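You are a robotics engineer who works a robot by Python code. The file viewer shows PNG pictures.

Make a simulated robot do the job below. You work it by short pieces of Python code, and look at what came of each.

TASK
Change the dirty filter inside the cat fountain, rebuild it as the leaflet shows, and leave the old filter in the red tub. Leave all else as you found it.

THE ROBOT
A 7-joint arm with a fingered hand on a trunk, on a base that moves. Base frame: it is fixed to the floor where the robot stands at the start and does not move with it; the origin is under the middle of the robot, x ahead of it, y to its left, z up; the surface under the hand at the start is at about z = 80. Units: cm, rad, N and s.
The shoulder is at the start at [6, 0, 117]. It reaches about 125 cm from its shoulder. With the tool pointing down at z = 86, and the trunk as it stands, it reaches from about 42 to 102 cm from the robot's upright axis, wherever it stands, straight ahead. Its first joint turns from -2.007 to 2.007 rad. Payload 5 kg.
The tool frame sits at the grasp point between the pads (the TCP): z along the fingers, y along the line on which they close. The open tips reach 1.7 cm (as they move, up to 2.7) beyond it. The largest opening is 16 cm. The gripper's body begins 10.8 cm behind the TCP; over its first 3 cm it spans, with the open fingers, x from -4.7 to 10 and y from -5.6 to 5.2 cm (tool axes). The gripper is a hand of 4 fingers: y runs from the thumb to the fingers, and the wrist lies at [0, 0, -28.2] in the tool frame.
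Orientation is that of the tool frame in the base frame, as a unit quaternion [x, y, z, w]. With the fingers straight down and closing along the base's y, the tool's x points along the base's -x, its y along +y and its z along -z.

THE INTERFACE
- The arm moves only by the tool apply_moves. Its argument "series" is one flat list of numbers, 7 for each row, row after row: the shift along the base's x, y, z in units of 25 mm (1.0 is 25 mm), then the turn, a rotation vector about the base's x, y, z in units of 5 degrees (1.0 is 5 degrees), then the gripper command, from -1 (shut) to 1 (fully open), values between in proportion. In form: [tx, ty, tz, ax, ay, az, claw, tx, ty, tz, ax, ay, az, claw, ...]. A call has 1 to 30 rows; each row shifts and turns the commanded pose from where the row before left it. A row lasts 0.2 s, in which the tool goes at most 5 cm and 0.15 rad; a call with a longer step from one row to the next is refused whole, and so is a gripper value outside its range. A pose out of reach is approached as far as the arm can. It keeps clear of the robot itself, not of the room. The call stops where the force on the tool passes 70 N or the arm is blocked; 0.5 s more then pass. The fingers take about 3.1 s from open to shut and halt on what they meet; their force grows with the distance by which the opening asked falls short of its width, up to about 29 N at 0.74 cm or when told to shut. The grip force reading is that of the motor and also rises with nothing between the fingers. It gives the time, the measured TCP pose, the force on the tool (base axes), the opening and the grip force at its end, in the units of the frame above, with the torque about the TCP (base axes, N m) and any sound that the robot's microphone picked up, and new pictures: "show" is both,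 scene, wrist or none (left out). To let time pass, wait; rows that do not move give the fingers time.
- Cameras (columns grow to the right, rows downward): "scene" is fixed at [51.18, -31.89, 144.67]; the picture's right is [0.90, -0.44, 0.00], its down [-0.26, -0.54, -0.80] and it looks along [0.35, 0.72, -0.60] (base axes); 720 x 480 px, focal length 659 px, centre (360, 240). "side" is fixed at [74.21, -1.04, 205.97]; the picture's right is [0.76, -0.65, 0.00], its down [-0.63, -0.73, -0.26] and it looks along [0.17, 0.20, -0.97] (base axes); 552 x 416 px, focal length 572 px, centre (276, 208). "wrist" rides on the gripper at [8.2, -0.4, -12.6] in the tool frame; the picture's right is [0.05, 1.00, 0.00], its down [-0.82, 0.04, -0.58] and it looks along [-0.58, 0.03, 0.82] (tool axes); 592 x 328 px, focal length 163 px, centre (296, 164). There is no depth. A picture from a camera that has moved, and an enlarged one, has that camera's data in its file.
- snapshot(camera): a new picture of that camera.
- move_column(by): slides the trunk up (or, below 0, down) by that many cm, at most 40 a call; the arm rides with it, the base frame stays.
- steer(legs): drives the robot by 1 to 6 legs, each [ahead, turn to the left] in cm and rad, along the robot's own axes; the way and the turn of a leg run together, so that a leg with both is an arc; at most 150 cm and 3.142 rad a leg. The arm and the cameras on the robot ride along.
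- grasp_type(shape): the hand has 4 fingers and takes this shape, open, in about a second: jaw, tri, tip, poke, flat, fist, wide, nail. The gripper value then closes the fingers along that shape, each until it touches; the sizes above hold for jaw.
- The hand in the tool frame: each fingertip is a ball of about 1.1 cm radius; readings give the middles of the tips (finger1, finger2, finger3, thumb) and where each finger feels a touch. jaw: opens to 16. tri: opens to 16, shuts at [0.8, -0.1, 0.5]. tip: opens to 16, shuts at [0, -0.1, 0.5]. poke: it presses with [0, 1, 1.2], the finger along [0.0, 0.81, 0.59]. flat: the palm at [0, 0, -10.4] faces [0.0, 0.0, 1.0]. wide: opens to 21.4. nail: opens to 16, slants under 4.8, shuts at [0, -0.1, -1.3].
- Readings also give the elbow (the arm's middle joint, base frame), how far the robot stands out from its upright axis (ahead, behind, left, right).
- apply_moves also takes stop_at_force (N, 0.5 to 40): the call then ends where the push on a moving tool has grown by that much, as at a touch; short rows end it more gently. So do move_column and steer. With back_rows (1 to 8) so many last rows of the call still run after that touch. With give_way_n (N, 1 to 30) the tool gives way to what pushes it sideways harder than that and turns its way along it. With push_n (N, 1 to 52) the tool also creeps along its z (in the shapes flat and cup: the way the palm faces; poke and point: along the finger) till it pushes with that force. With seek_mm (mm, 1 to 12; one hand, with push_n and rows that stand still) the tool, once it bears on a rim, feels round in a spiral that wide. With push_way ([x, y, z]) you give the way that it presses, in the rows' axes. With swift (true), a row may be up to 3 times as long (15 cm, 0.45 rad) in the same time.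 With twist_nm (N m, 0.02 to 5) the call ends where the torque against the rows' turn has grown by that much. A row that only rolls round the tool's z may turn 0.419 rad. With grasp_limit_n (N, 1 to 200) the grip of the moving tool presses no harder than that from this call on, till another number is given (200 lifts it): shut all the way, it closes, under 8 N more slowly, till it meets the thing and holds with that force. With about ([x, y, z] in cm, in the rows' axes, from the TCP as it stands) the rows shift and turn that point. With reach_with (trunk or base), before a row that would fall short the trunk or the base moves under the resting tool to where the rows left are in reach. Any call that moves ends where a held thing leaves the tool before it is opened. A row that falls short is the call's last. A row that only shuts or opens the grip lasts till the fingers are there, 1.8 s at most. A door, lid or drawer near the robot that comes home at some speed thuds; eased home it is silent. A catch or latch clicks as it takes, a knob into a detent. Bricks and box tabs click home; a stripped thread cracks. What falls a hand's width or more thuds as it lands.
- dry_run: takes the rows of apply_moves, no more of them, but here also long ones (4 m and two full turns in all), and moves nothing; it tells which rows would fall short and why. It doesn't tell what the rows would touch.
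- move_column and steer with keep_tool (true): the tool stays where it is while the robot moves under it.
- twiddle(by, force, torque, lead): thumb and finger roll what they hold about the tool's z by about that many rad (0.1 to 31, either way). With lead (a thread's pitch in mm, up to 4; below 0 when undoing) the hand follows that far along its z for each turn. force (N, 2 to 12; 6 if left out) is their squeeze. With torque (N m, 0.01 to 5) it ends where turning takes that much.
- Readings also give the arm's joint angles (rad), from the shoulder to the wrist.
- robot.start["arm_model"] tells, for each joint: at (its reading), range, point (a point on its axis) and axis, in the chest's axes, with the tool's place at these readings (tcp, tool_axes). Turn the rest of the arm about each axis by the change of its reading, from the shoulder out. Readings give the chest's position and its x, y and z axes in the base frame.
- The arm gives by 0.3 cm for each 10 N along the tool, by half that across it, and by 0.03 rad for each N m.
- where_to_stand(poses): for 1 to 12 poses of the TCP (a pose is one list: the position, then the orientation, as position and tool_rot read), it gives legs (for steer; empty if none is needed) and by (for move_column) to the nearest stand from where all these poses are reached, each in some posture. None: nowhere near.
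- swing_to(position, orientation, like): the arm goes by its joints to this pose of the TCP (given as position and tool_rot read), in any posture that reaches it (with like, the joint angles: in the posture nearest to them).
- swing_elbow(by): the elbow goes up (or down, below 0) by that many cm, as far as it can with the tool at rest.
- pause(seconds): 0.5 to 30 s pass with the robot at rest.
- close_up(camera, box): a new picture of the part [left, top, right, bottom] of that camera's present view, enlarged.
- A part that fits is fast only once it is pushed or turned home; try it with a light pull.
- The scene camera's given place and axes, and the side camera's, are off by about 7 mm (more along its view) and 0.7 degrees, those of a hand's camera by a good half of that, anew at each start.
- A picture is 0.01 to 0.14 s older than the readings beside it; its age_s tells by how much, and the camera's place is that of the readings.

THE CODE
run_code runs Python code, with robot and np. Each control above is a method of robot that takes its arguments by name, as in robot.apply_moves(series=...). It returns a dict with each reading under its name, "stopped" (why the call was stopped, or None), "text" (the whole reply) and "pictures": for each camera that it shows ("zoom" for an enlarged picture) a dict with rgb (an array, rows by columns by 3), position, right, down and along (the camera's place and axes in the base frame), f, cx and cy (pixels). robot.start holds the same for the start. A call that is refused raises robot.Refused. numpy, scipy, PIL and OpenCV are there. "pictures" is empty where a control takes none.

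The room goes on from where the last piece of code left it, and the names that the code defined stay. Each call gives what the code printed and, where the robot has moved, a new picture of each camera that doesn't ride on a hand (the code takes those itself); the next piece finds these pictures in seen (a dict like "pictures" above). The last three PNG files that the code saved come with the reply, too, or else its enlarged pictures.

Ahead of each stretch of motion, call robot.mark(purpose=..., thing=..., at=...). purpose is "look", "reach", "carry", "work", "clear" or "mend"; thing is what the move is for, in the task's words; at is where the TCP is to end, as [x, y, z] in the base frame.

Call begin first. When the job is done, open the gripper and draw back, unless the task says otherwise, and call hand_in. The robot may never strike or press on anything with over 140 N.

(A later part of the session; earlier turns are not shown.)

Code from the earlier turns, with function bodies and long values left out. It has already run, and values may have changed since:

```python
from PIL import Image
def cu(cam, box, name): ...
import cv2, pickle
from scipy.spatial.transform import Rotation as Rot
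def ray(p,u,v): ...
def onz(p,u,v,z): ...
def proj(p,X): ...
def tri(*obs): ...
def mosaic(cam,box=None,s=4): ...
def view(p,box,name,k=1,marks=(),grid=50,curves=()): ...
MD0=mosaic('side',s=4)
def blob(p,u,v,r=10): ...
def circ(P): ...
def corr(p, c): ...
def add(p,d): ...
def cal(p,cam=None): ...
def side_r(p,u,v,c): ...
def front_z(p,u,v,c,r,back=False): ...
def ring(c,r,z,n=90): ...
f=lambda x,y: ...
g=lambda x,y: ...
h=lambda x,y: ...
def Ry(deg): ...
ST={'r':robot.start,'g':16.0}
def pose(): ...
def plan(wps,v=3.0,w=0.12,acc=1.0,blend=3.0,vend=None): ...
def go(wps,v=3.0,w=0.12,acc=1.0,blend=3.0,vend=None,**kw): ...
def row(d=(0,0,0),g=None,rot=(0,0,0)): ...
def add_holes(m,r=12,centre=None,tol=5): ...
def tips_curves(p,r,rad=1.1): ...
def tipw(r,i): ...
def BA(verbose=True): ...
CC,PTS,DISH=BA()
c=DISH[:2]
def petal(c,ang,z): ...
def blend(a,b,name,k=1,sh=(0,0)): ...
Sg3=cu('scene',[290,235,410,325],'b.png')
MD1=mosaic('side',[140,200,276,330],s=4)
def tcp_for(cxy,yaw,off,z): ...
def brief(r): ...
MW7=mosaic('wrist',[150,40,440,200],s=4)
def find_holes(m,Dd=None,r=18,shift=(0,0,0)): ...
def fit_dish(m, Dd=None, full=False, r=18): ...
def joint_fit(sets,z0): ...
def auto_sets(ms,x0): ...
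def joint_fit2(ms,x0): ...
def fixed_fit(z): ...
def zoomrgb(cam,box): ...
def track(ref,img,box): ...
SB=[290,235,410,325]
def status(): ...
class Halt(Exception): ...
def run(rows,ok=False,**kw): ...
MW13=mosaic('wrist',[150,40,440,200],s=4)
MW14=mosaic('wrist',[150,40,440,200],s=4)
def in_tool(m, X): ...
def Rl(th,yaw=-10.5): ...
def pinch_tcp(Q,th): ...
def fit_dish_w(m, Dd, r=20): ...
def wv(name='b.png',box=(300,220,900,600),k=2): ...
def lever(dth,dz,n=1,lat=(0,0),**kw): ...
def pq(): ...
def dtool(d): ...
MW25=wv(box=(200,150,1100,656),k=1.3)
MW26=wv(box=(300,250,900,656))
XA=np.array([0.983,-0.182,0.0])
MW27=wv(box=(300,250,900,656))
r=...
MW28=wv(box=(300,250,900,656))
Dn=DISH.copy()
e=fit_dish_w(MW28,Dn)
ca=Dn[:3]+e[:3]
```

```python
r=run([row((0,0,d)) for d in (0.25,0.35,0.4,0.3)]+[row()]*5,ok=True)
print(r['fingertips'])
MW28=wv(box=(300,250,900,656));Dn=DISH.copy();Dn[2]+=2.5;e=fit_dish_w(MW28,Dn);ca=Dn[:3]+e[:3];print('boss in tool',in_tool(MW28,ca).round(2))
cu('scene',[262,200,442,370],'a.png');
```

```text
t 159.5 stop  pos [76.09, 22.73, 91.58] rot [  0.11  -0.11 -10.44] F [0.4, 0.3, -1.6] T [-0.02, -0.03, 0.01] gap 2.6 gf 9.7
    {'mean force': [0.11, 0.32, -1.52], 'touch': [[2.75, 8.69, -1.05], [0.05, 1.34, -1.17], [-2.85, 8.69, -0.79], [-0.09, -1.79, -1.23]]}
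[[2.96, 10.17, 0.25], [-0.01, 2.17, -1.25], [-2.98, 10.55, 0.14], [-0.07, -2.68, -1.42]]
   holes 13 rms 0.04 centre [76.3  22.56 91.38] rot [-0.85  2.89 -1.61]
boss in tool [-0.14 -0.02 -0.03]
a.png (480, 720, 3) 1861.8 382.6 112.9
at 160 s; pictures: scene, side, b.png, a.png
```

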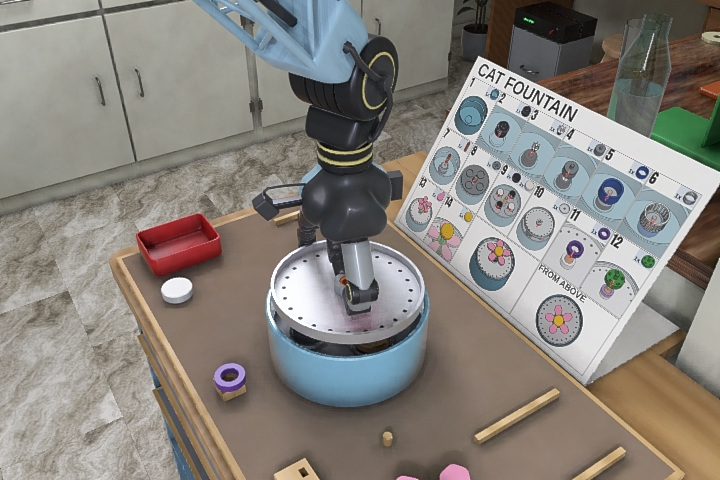

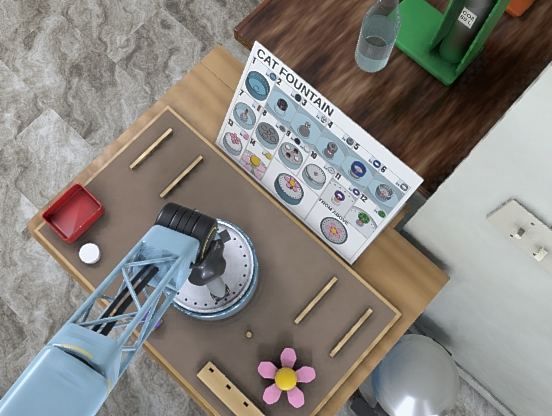

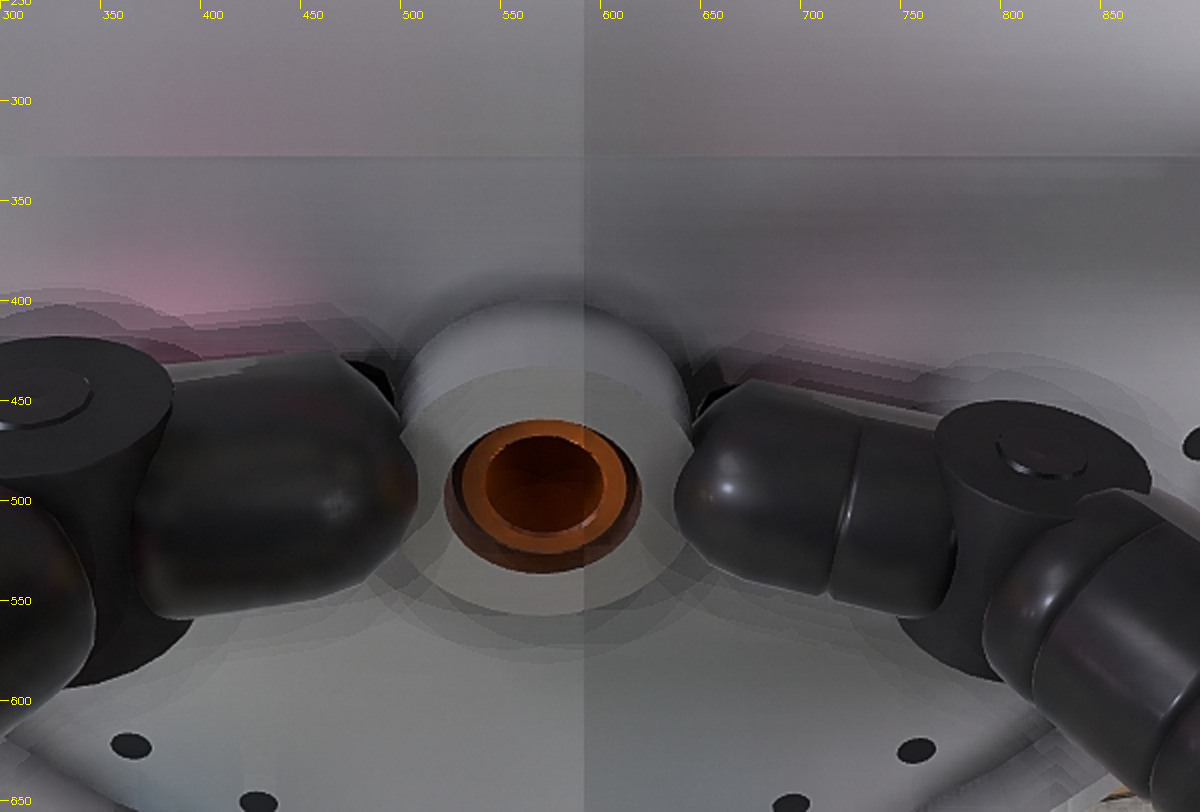

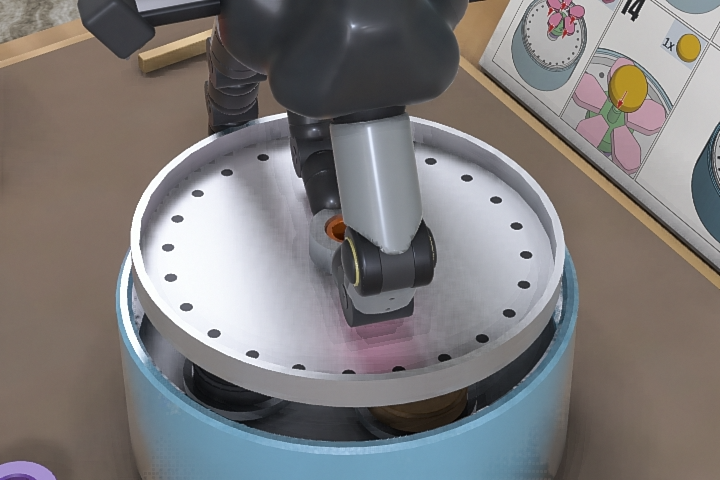

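```python
RD=Rot.from_rotvec(np.radians([1.6,-2.7,0]))*Ry(-10.5)
DP=np.array([84.0,49.0,83.4])
print(robot.dry_run(series=[float(v) for v in row(DP-[0,0,1.3]-pose()[0])])['text'][:300])
p,_=pose()
r=go([(p+[0,0,3.9],Rot.from_rotvec(np.radians([0.5,-1.5,0]))*Ry(-10.5)),([83.3,46.5,95.5],RD),([84.0,49.0,88],RD),(DP,RD)],v=2.6,acc=0.5,blend=2.2,vend=0.5)
r=run([row((0,0,-0.25))]*7,stop_at_force=3.5)
print(r['fingertips'])
MW29=wv(box=(300,250,900,656));Dn=DISH.copy();Dn[:3]=[84.1,48.9,82.2];Dn[4]-=np.radians(1.6);e=fit_dish_w(MW29,Dn);ca=Dn[:3]+e[:3];print('boss in tool',in_tool(MW29,ca).round(2))
cu('scene',[250,150,410,280],'a.png');
cu('scene',[262,240,442,380],'c.png');
```

```text
every row is in reach
fingertips at the last pose, as now bent (base frame): [[82.9, 59.6, 81.8], [84.4, 51.1, 83.2], [88.9, 58.8, 81.9], [83.5, 46.3, 83.4]]
t 164.0 stop  pos [83.96, 48.87, 83.2] rot [  1.84  -2.18 -10.56] F [0.1, -0.4, -1.3] T [0.02, -0.01, 0.01] gap 2.6 gf 10.1
    {'touch': [[2.78, 8.69, -1.07], [0.08, 1.42, -1.14], [-2.87, 8.73, -0.82], [-0.09, -1.78, -1.31]]}
t 165.9 stop stopped in row 7: the force on the tool changed by as much as was aske pos [84.09, 48.96, 82.14] rot [  1.84  -2.18 -10.56] F [-0.3, -0.4, -1.3] T [0.01, 0.02, -0.04] gap 2.63 gf 9.7
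    {'touch': [[2.61, 8.72, -0.94], [0.05, 1.44, -1.29], [-2.89, 8.69, -0.8], [-0.14, -1.81, -1.32]]}
[[3.0, 10.08, 0.21], [-0.01, 2.17, -1.25], [-2.99, 10.34, 0.03], [-0.07, -2.68, -1.42]]
   holes 14 rms 0.05 centre [84.29 48.84 82.15] rot [-0.02 -0.07 -0.08]
boss in tool [-0.16 -0.02 -0.03]
a.png (480, 720, 3) 2434.7 470.8 332.3
c.png (480, 720, 3) 2260.8 387.4 0.0
at 166 s; pictures: scene, side, b.png, a.png, c.png
```

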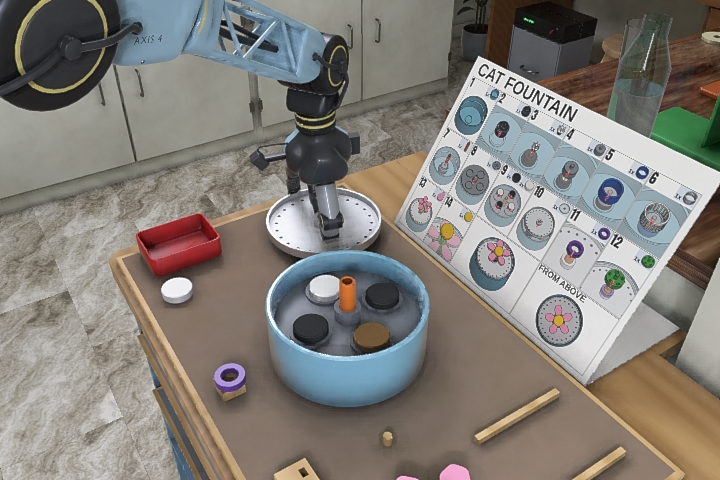

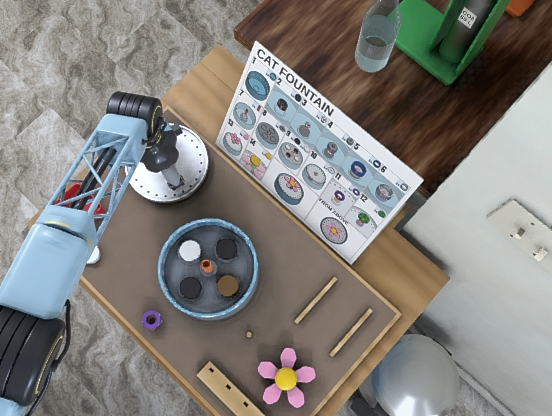

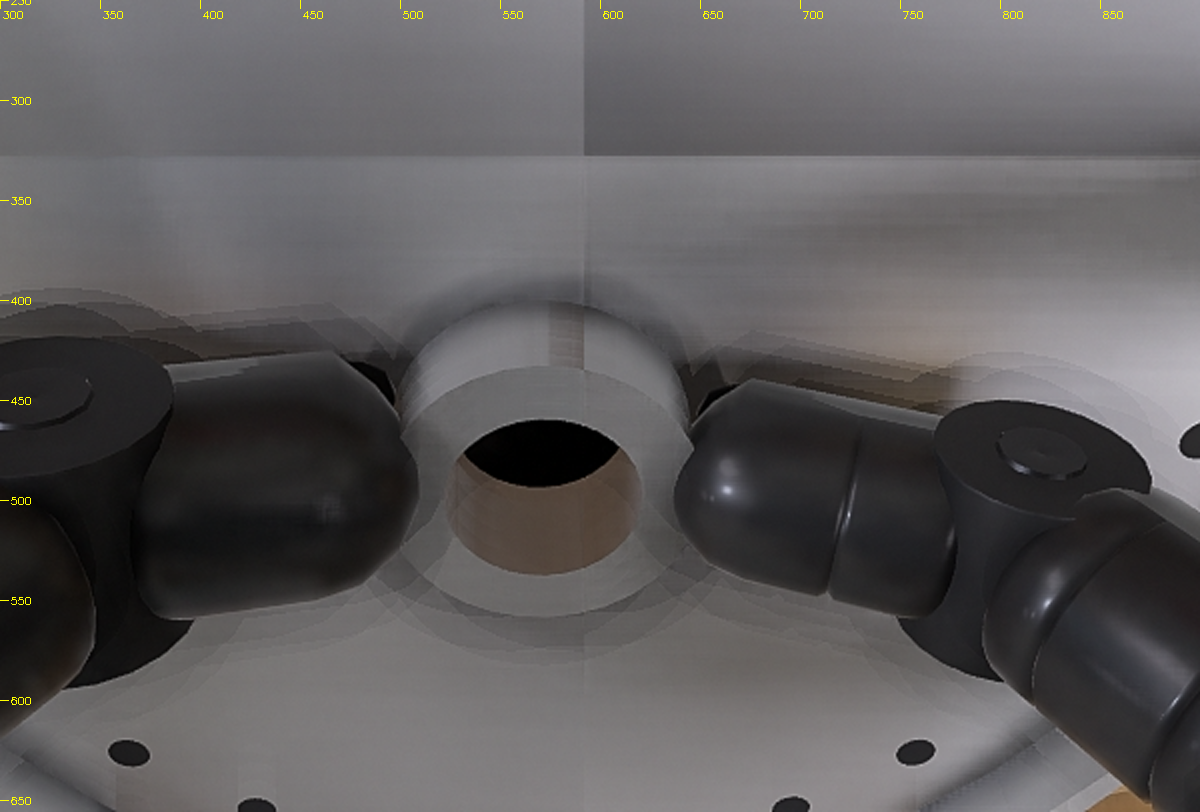

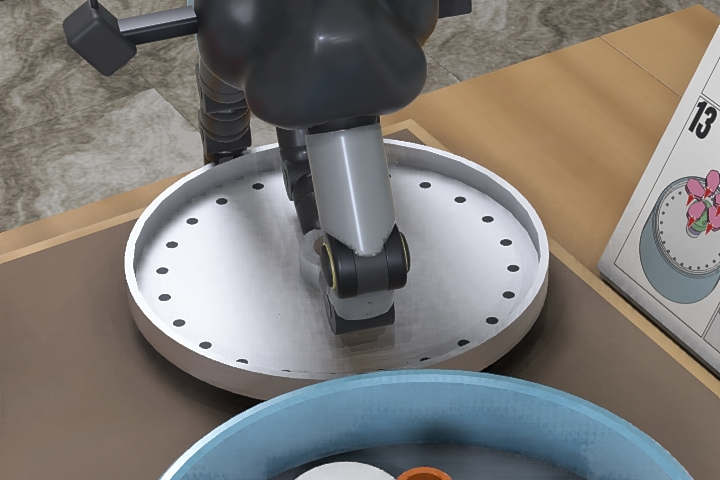

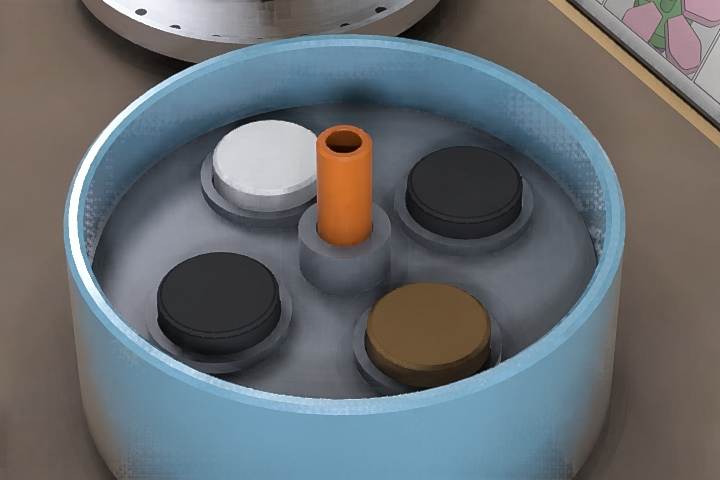

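```python
RDISH=ST['r'];DISH_R=ca.copy()
SI=cu('scene',[282,262,412,362],'a.png');SI['cam']='scene'
DI=cu('side',[150,215,265,322],'b.png');DI['cam']='side'
Image.fromarray(SI['rgb']).resize((1440,960),Image.BICUBIC).save('a.png')
Image.fromarray(DI['rgb']).resize((1104,832),Image.BICUBIC).save('b.png')
SF=cu('scene',[140,265,215,315],'c.png');SF['cam']='scene'
```

```text
a.png (480, 720, 3) 3165.1 422.4 -105.6
b.png (416, 552, 3) 2221.8 542.3 -27.2
c.png (480, 720, 3) 6330.2 2112.0 -240.0
at 166 s; pictures: a.png, b.png, c.png
```

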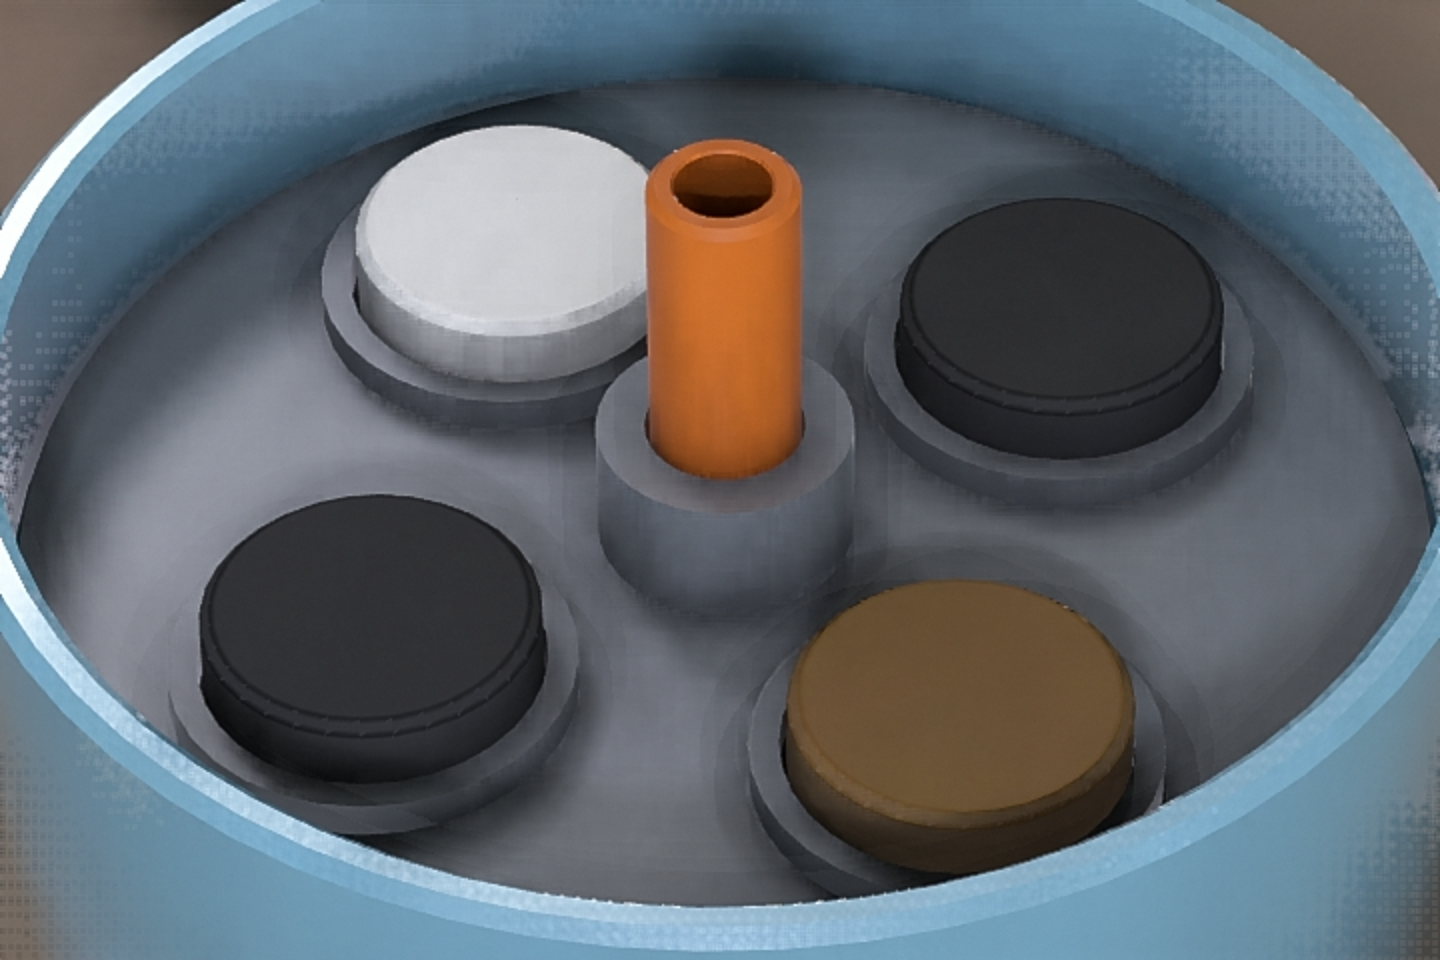

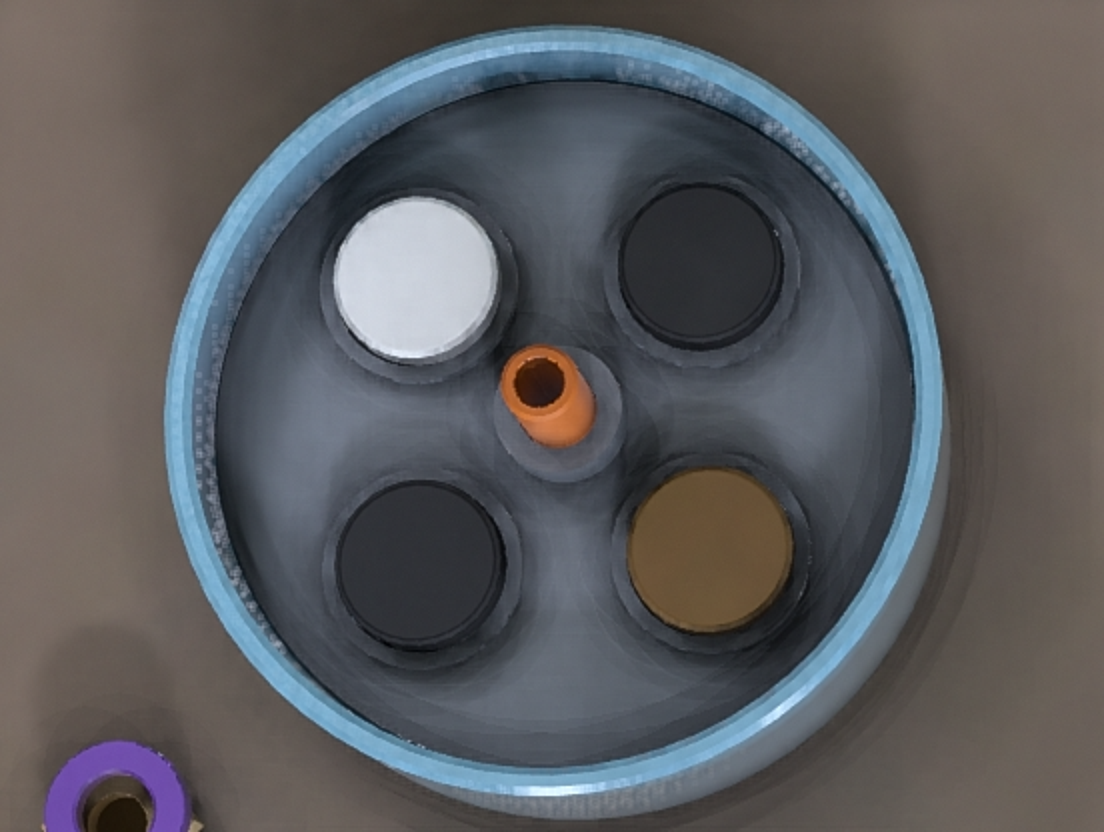

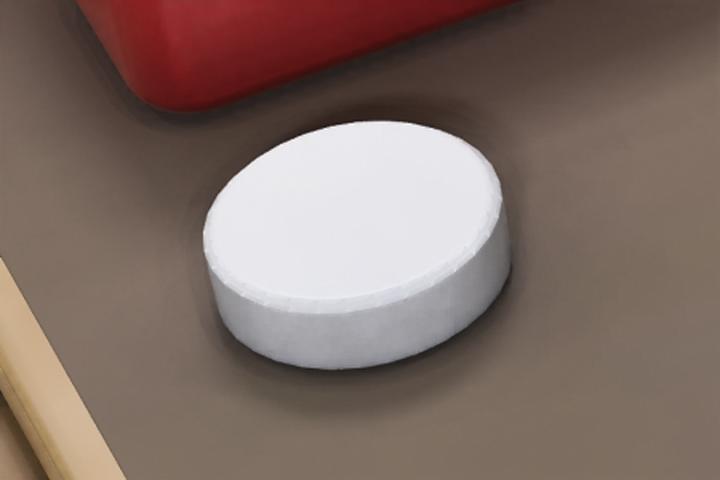

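```python
si,di,sf=cal(SI),cal(DI),cal(SF);H=lambda x,y:(x/2,y/2)
tops={}
for n,a_,b_ in[('brown',(959,697),(709,549)),('white',(513,224),(416,275)),('blackL',(371,607),(418,560)),('blackR',(1061,298),(700,259)),('tube',(723,183),(539,381))]:
    X,e_=tri((si,*H(*a_)),(di,*H(*b_)));tops[n]=X;print(n,X,e_,'r,ang',np.hypot(*(X[:2]-c)).round(2),np.degrees(np.arctan2(*(X[:2]-c)[::-1])).round(1))
X=tops['blackR']
print('filter r',side_r(si,*H(900,315),X),side_r(si,*H(1224,318),X),'chamfer z',front_z(si,*H(1061,414),X,2.12),'pocket r',side_r(si,*H(866,362),X),side_r(si,*H(1254,358),X))
print('pocket top z',front_z(si,*H(1061,479),X,2.6),'floor',front_z(si,*H(1061,508),X,2.6),'inner',front_z(si,*H(1061,457),X,2.2))
ct=np.mean([tops[k][:2] for k in('brown','white','blackL','blackR')],0);print('tray centre',ct)
print('sleeve',side_r(si,*H(596,440),ct),side_r(si,*H(855,432),ct),front_z(si,*H(726,512),ct,1.7),front_z(si,*H(726,610),ct,1.7))
X=PTS['fil'];print('fresh',X,side_r(sf,203,245,X),side_r(sf,503,205,X),front_z(sf,355,312,X,2.12),front_z(sf,365,368,X,2.12), onz(sf,352,210,82.48))
print('brown r',side_r(si,*H(787,715),tops['brown']),side_r(si,*H(1135,712),tops['brown']),'pocket',side_r(si,*H(750,760),tops['brown']),side_r(si,*H(1166,760),tops['brown']))
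d0=cal(MD0);print('tub',[onz(d0,u,v,84.3).round(1) for u,v in[(162,865),(312,727),(412,822),(262,962)]])
```

```text
brown [76.96 17.35 88.12] [0.0, 0.0] r,ang 5.42 -82.6
white [75.56 28.08 88.08] [0.03, 0.03] r,ang 5.4 97.5
blackL [70.95 22.06 88.07] [0.01, 0.01] r,ang 5.36 -172.9
blackR [81.63 23.53 88.05] [0.02, 0.02] r,ang 5.43 8.6
tube [76.25 22.75 92.68] [0.0, 0.0] r,ang 0.03 117.0
filter r (2.19, 87.71) (2.19, 87.87) chamfer z 87.89 pocket r (2.65, 86.86) (2.62, 87.2)
pocket top z 87.16 floor 86.64 inner 87.19
tray centre [76.275 22.755]
sleeve (1.72, 88.32) (1.67, 88.41) 88.57 86.82
fresh [58.57386403 42.98435866 82.47866202] (2.19, 82.51) (2.15, 82.02) 82.32 81.21 [58.57231018 43.01303092 82.48      ]
brown r (2.16, 87.81) (2.21, 88.02) pocket (2.63, 87.04) (2.62, 87.22)
tub [array([55.5, 55.9, 84.3]), array([66.2, 57.1, 84.3]), array([67.2, 49.1, 84.3]), array([56.5, 48. , 84.3])]
at 166 s; pictures: none, as the robot has not moved
```

```python
def tube_state():
    im=zoomrgb('scene',SB);a=track(Sg3['rgb'],im,(310,228,362,275))
    md=mosaic('side',[140,200,276,330],s=4)
    g=lambda a:a[...,0].astype(np.float32)
    m=cv2.matchTemplate(g(md['rgb'])[220:300,225:305],g(MD1['rgb'])[242:272,250:280],cv2.TM_CCOEFF_NORMED);j,i=np.unravel_index(m.argmax(),m.shape)
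    sub=lambda a,b,c_:0.5*(a-c_)/(a-2*b+c_)
    du=i+sub(*m[j,i-1:i+2])+225-250;dv=j+sub(*m[j-1:j+2,i])+220-242
    p3=cal(Sg3,'scene');d1=cal(MD1)
    X0=np.array(tri((p3,346,251),(d1,264.5,257))[0]);X1=np.array(tri((p3,346+a[0]*46,251-a[1]*36),(d1,264.5+du,257+dv))[0])
    print('tube top shift',(X1-X0).round(2),'match',a[2],round(float(m.max()),2),'was',X0);return im
im=tube_state()
def tool_pt(m,u,v,x):
    q=cal(m);o,d=ray(q,u,v);O=in_tool(m,o);Dv=in_tool(m,o+d)-O;return (O+Dv*(x-O[0])/Dv[0]).round(2)
print('jaw5 f1 hub',tool_pt(MW14,892,315,4.25),'f2 hub',tool_pt(MW14,840,461,1.25),'thumb hub',tool_pt(MW14,343,443,1.45),'f1 ball',tool_pt(MW14,760,332,2.85))
print('jaw f1 hub2',tool_pt(MW13,1027-100,403,4.3),tool_pt(MW13,742,307,4.25))
print('jaw6 tri: f1 hub',tool_pt(MW7,914,318,4.25),'hub2',tool_pt(MW7,1113,432,4.3),'thumb hub',tool_pt(MW7,316,445,1.45),'thumb hub2',tool_pt(MW7,103,560,1.7))
print('nail f2 hub',tool_pt(MW26,875,483,1.25),'thumb hub',tool_pt(MW25,272,447,1.45),tool_pt(MW25,876,484,1.25))
Image.fromarray(im).save('a.png')
```

```text
tube top shift [ 0.01 -0.58  2.49] match 0.78 0.96 was [76.25 22.71 92.55]
jaw5 f1 hub [ 4.25  5.3  -1.68] f2 hub [ 1.25  5.28 -1.61] thumb hub [ 1.45 -4.29 -2.08] f1 ball [2.85 3.91 0.91]
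jaw f1 hub2 [ 4.3   4.38 -5.08] [ 4.25  2.71 -1.67]
jaw6 tri: f1 hub [ 4.25  5.64 -1.77] hub2 [ 4.3   6.45 -5.63] thumb hub [ 1.45 -4.75 -2.19] thumb hub2 [ 1.7  -6.41 -5.76]
nail f2 hub [ 1.25  5.71 -2.35] thumb hub [ 1.45 -5.49 -2.32] [ 1.25  5.72 -2.38]
at 166 s; pictures: a.png
```

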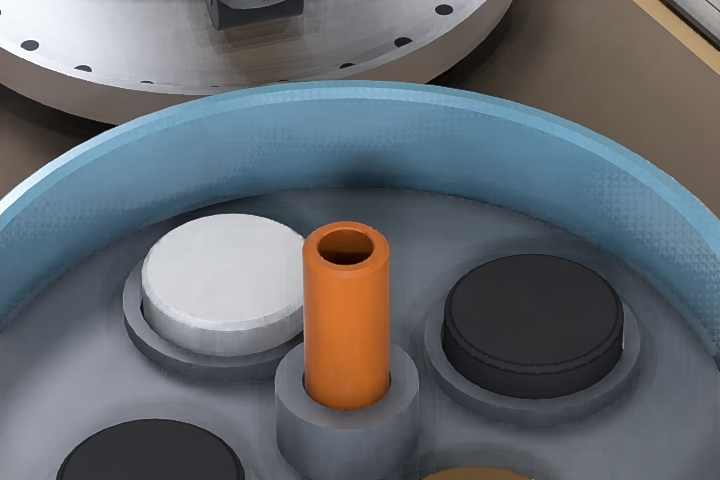

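```python
robot.mark(purpose='clear',thing='dish',at=[84.0,48.9,88])
r=run([row((0,0,-0.1),g=2.0),row(g=2.65),row(g=2.65),row(g=2.65),row(g=2.65),row(g=2.65)],ok=True);print(r['fingertips'])
r=run([row(g=4.6)]*2,ok=True);print(r['fingertips'])
```

```text
t 167.5 stop  pos [84.12, 48.97, 82.16] rot [  1.61  -2.3  -10.68] F [-0.8, -0.5, 3.2] T [-0.14, 0.03, -0.03] gap 2.78 gf 8.5
    {'mean force': [-0.59, -0.51, 2.84], 'touch': [None, [0.08, 1.48, -1.24], None, [-0.08, -2.07, -0.97]]}
[[2.95, 11.84, -0.98], [-0.04, 2.24, -1.25], [-3.01, 11.9, -0.99], [-0.06, -2.77, -1.45]]
t 169.4 stop  pos [84.0, 48.95, 82.29] rot [  1.61  -2.18 -10.44] F [-0.4, 0.3, 5.1] T [-0.14, 0.08, -0.06] gap 4.74 gf 0.2
    {'mean force': [-0.12, 0.21, 3.4], 'touch': [None, None, None, [0.7, -3.26, -0.16]]}
[[3.02, 12.13, -1.19], [-0.03, 3.35, -1.21], [-2.99, 12.58, -1.55], [0.0, -4.04, -1.42]]
at 169 s; pictures: scene, side
```

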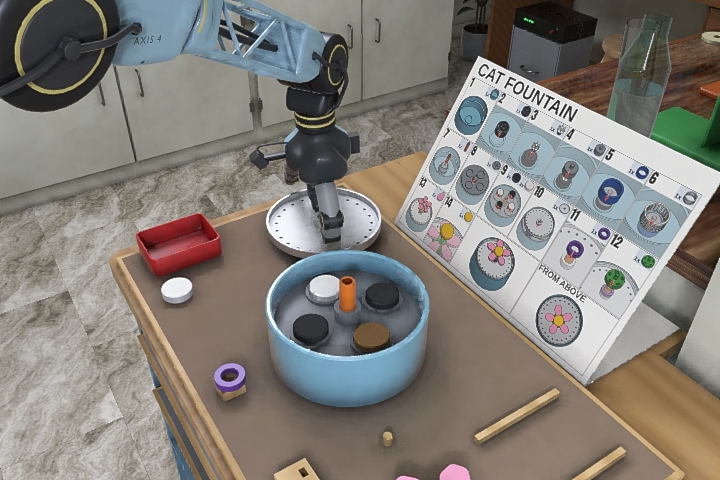

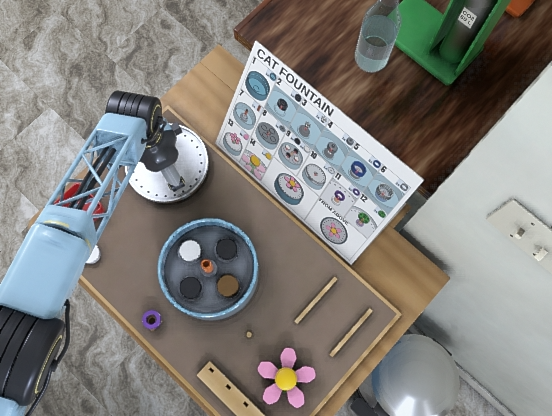

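```python
p,_=pose()
r=run([row((0,0,0.3)),row((0,0,0.7))],ok=True)
p,_=pose()
r=go([(p+[0,0,6],Ry(-10.5)),([82.5,44.5,95],Ry(-10.5))],v=3.0,blend=3)
MWd=mosaic('wrist',s=2)
r=brief(robot.grasp_type(shape='tip'));ST['g']=16
ct_=np.array([76.33,22.8]);T=tcp_for(ct_,-10.5,(-0.1,0.5),95.3)
robot.mark(purpose='mend',thing='tube, pressed home on the pump',at=[T[0],T[1],94.2])
r=go([([76.8,24.5,97.2],Ry(-10.5),1.5),(T,Ry(-10.5),0.0)],v=3.0,acc=1.2,blend=3,grasp_limit_n=20)
r=run([row(g=0)]*2);print(r['fingertips'])
MW30=wv(box=(200,50,1100,656),k=1.4)
cu('scene',[290,235,410,325],'a.png');
```

```text
t 170.3 stop  pos [84.1, 48.97, 83.03] rot [  1.84  -2.3  -10.45] F [-0.3, 0.2, 0.2] T [-0.04, 0.04, -0.02] gap 4.74 gf 0.0
t 172.3 stop  pos [82.37, 44.56, 94.94] rot [  0.11  -0.11 -10.55] F [-0.6, 0.8, 0.3] T [0.01, 0.02, -0.02] gap 4.72 gf 0.1
t 173.2 stop  pos [82.38, 44.6, 94.92] rot [  0.    -0.11 -10.55] F [-0.1, 0.5, -0.7] T [-0.03, 0.0, -0.03] gap 15.08 gf 0.1
t 177.6 stop  pos [76.31, 22.18, 95.32] rot [  0.11  -0.11 -10.55] F [0.3, -0.2, -1.1] T [0.05, 0.02, -0.03] gap 0.01 gf 6.4
t 178.5 stop  pos [76.3, 22.2, 95.3] rot [  0.    -0.11 -10.55] F [-0.4, 0.6, -1.1] T [-0.03, 0.01, 0.02] gap 0.01 gf 20.5
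    {'mean force': [-0.08, 0.07, 0.2]}
[[2.99, 11.01, -0.23], [0.01, 0.76, 0.57], [-2.98, 10.82, -0.16], [0.03, -0.89, 0.32]]
a.png (480, 720, 3) 3516.8 413.3 26.7
at 178 s; pictures: scene, side, b.png, a.png
```

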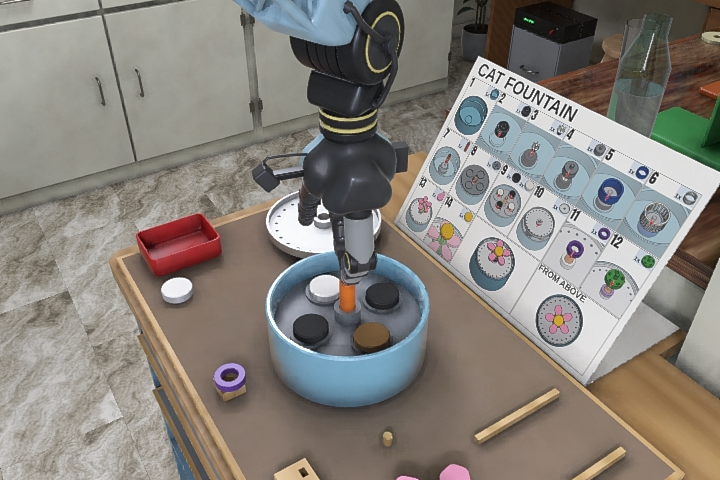

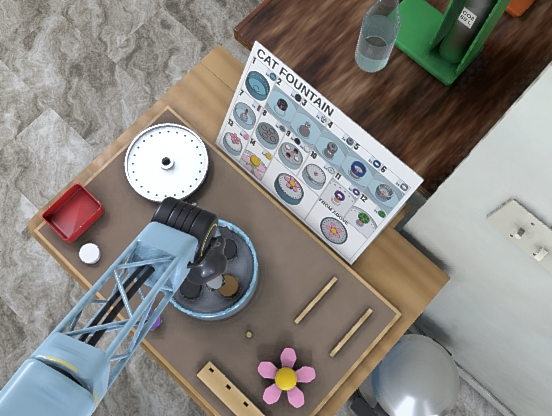

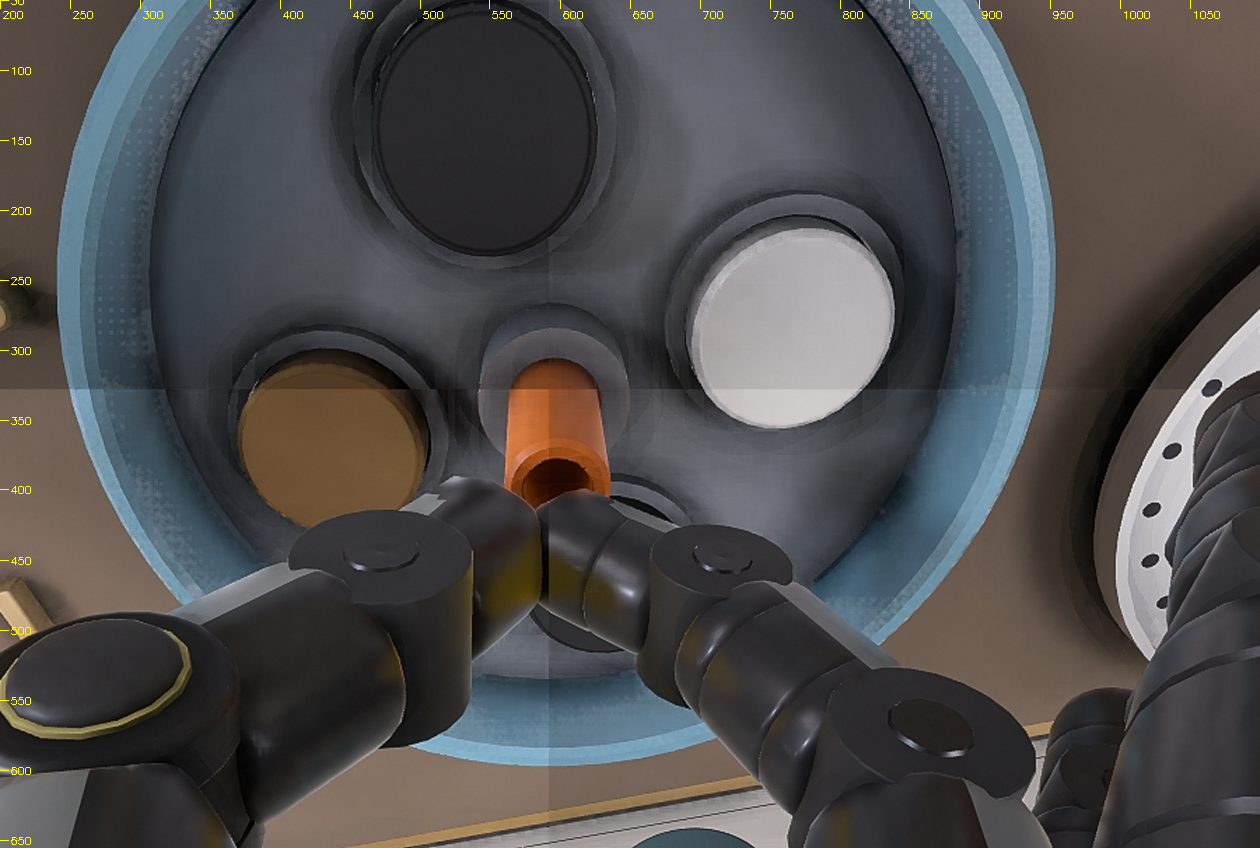

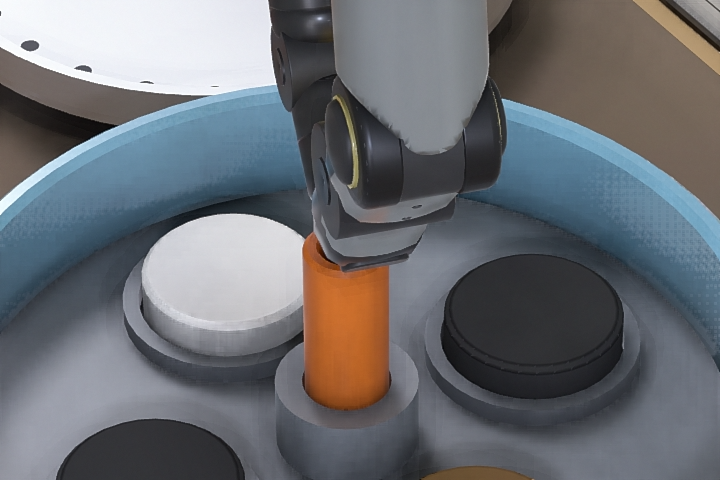

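```python
q=cal(MW30);X=onz(q,598,398,92.55);tt=in_tool(MW30,X);print(tt.round(2))
d=pose()[1].apply([tt[0]+0.1,tt[1]-0.45,0]);print(d)
r=run([row((d[0]/2,d[1]/2,-0.35),g=0)]*2+[row((0,0,-0.2),g=0)]*9+[row(g=0)]*3,stop_at_force=38)
print(r['fingertips'])
cu('scene',[290,235,410,325],'a.png');
```

```text
[0.17 0.65 2.73]
[-0.23289269  0.24555651 -0.00050886]
t 181.4 stop  pos [76.04, 22.65, 94.26] rot [  0.46  -0.23 -10.55] F [-0.9, 1.9, 28.4] T [0.17, 0.12, 0.0] gap 0.01 gf 20.5
    {'mean force': [-0.48, 1.38, 28.03]}
[[2.97, 9.42, 0.39], [0.0, 0.7, 0.46], [-3.02, 9.54, 0.38], [0.03, -0.89, 0.32]]
a.png (480, 720, 3) 3516.8 413.3 26.7
at 181 s; pictures: scene, side, a.png
```

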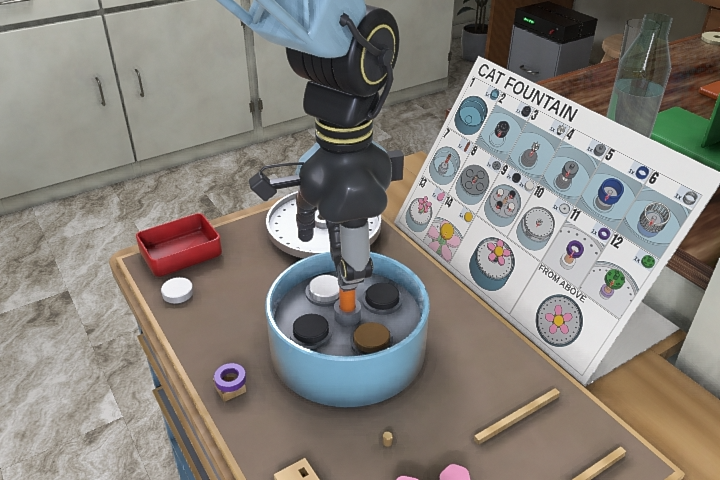

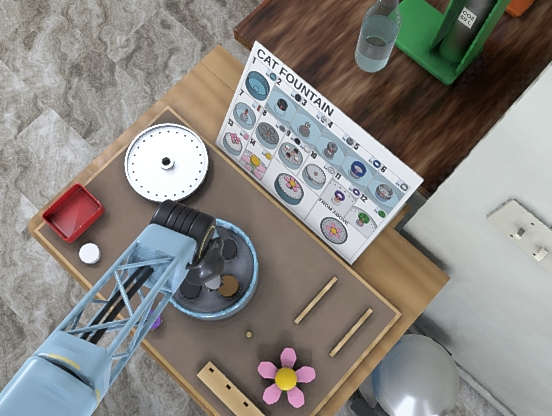

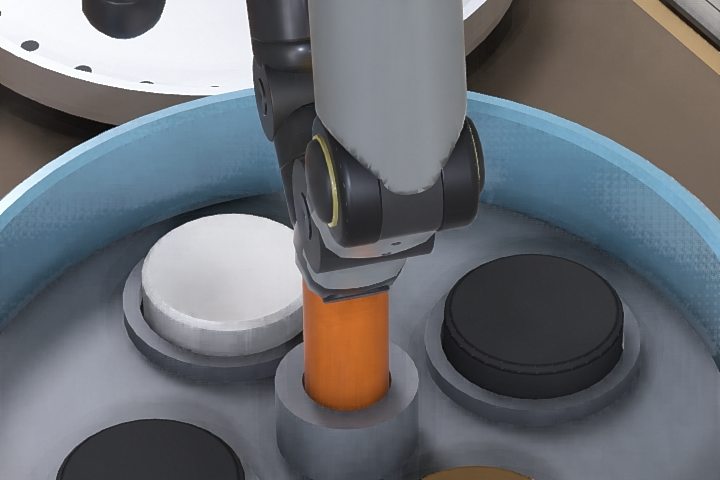

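```python
robot.mark(purpose='work',thing='tube, light pull to check it',at=[76.15,22.6,92.2])
r=run([row((0,0,0.6),g=0),row((0,0,0.9),g=0),row((0,0,0.7),g=0.8),row((0,0,0.2),g=1.8),row(g=2.8),row(g=3.2)],ok=True)
if r['stopped']: r=run([row((0,0,0.5),g=1.8),row((0,0,0.5),g=3.2),row(g=3.2)],ok=True)
assert r['position'][2]>94.7
MW31=wv(box=(400,250,800,600),k=2.5)
St=cu('scene',[290,235,410,325],'a.png');
```

```text
t 183.9 stop  pos [75.92, 22.32, 95.41] rot [  0.    -0.11 -10.55] F [-0.7, 0.3, 0.6] T [-0.02, 0.02, -0.02] gap 2.98 gf 0.1
    {'mean force': [0.09, -0.24, -0.1]}
a.png (480, 720, 3) 3516.8 413.3 26.7
at 184 s; pictures: scene, side, b.png, a.png
```

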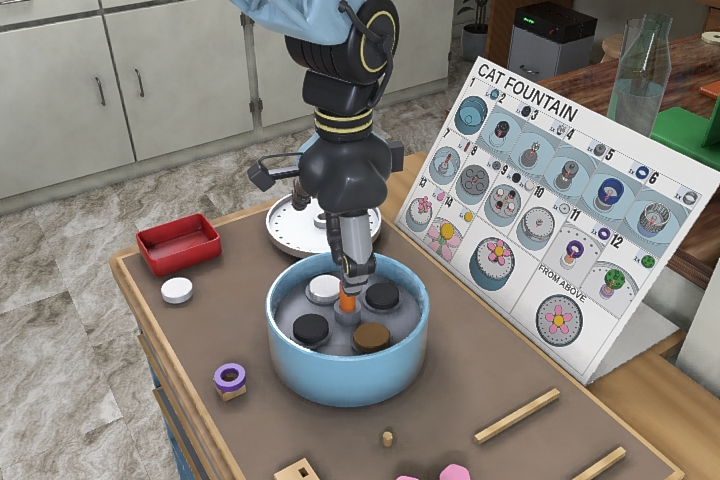

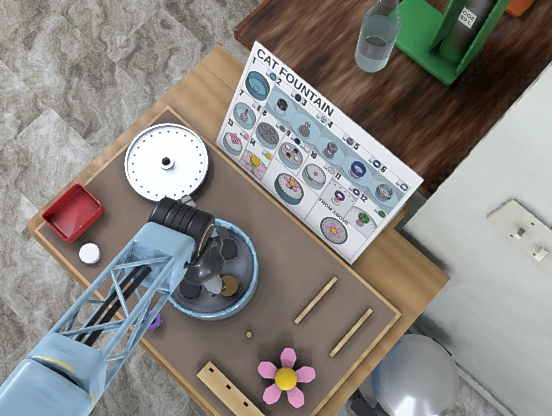

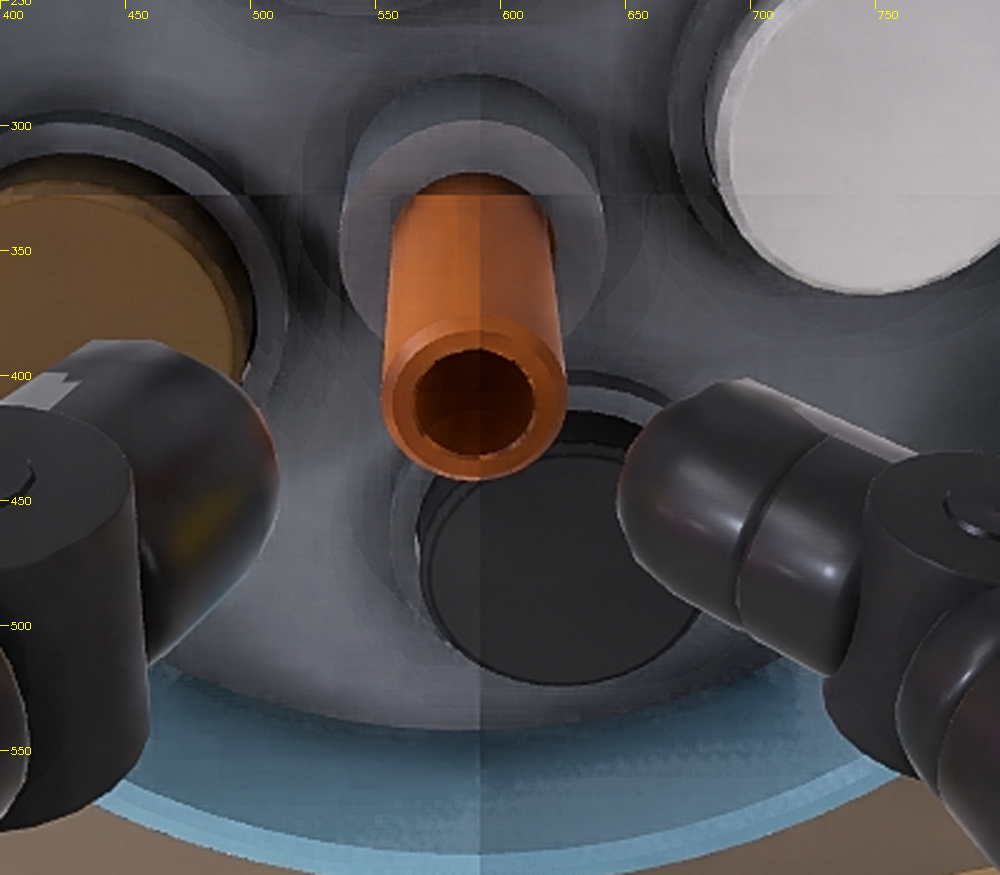

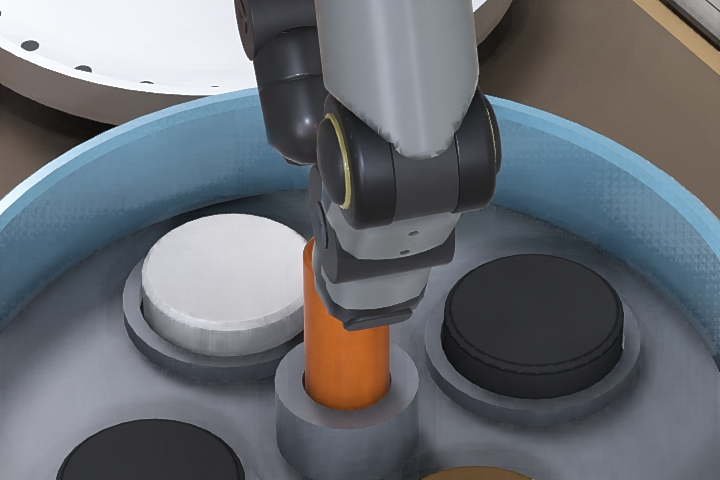

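```python
q=cal(MW31);X=onz(q,590,411,92.47);tt=in_tool(MW31,X);print(tt.round(2))
r=go([(dtool(tt-[-0.15,0.1,-0.5]),None,3.0)],v=1.5,acc=0.7)
MW32=wv(box=(400,300,800,650),k=2.5)
r=run([row(g=2.2),row(g=1.3),row(g=1.3),row(g=1.3),row(g=1.3)],grasp_limit_n=6);print(r['fingertips'])
MW33=wv('a.png',box=(400,300,800,650),k=2.5)
z0=r['position'][2]
for i in range(3):
    r=run([row((0,0,0.12))]+[row()]*4,ok=True)
    if r.get('heard') or r['mean force'][2]<-2.0: break
MW34=wv('c.png',box=(400,300,800,650),k=2.5)
blend(MW33['rgb'][100:650,300:900],MW34['rgb'][100:650,300:900],'c.png',2)
```

```text
[-0.3   0.47  2.89]
t 185.4 stop  pos [76.27, 22.83, 92.04] rot [  0.    -0.11 -10.55] F [0.3, -1.0, 0.2] T [0.01, 0.02, -0.01] gap 2.91 gf 0.0
t 187.5 stop  pos [76.25, 22.78, 92.0] rot [  0.    -0.11 -10.55] F [-0.9, -0.3, -0.6] T [-0.01, 0.02, 0.02] gap 1.92 gf 6.2
    {'mean force': [-0.08, 0.0, 0.14], 'touch': [None, [-0.06, 0.89, 0.51], None, [-0.03, -1.11, 0.46]]}
[[2.99, 10.73, -0.16], [0.04, 1.78, 0.48], [-2.96, 10.47, 0.02], [0.08, -2.11, 0.43]]
t 188.6 stop  pos [76.13, 22.73, 91.99] rot [  0.    -0.11 -10.55] F [0.5, -0.3, 0.6] T [0.03, 0.01, 0.01] gap 1.88 gf 6.3
    {'mean force': [0.29, -0.05, 0.35], 'touch': [None, [-0.04, 0.76, 0.47], None, [-0.04, -1.06, 0.38]]}
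t 189.7 stop  pos [76.18, 22.76, 92.1] rot [  0.    -0.11 -10.55] F [0.4, -1.0, -0.8] T [-0.01, 0.02, -0.01] gap 1.88 gf 6.2
    {'mean force': [0.03, 0.03, -0.18], 'touch': [None, [0.1, 0.88, 0.51], None, [0.05, -1.13, 0.46]]}
t 190.8 stop  pos [76.24, 22.76, 92.35] rot [  0.    -0.11 -10.55] F [0.0, 0.2, -0.5] T [-0.01, 0.01, -0.02] gap 1.88 gf 5.8
    {'mean force': [0.3, -0.2, -0.22], 'touch': [None, [0.03, 0.91, 0.51], None, [0.03, -1.04, 0.41]]}
at 191 s; pictures: scene, side, b.png, a.png, c.png
```

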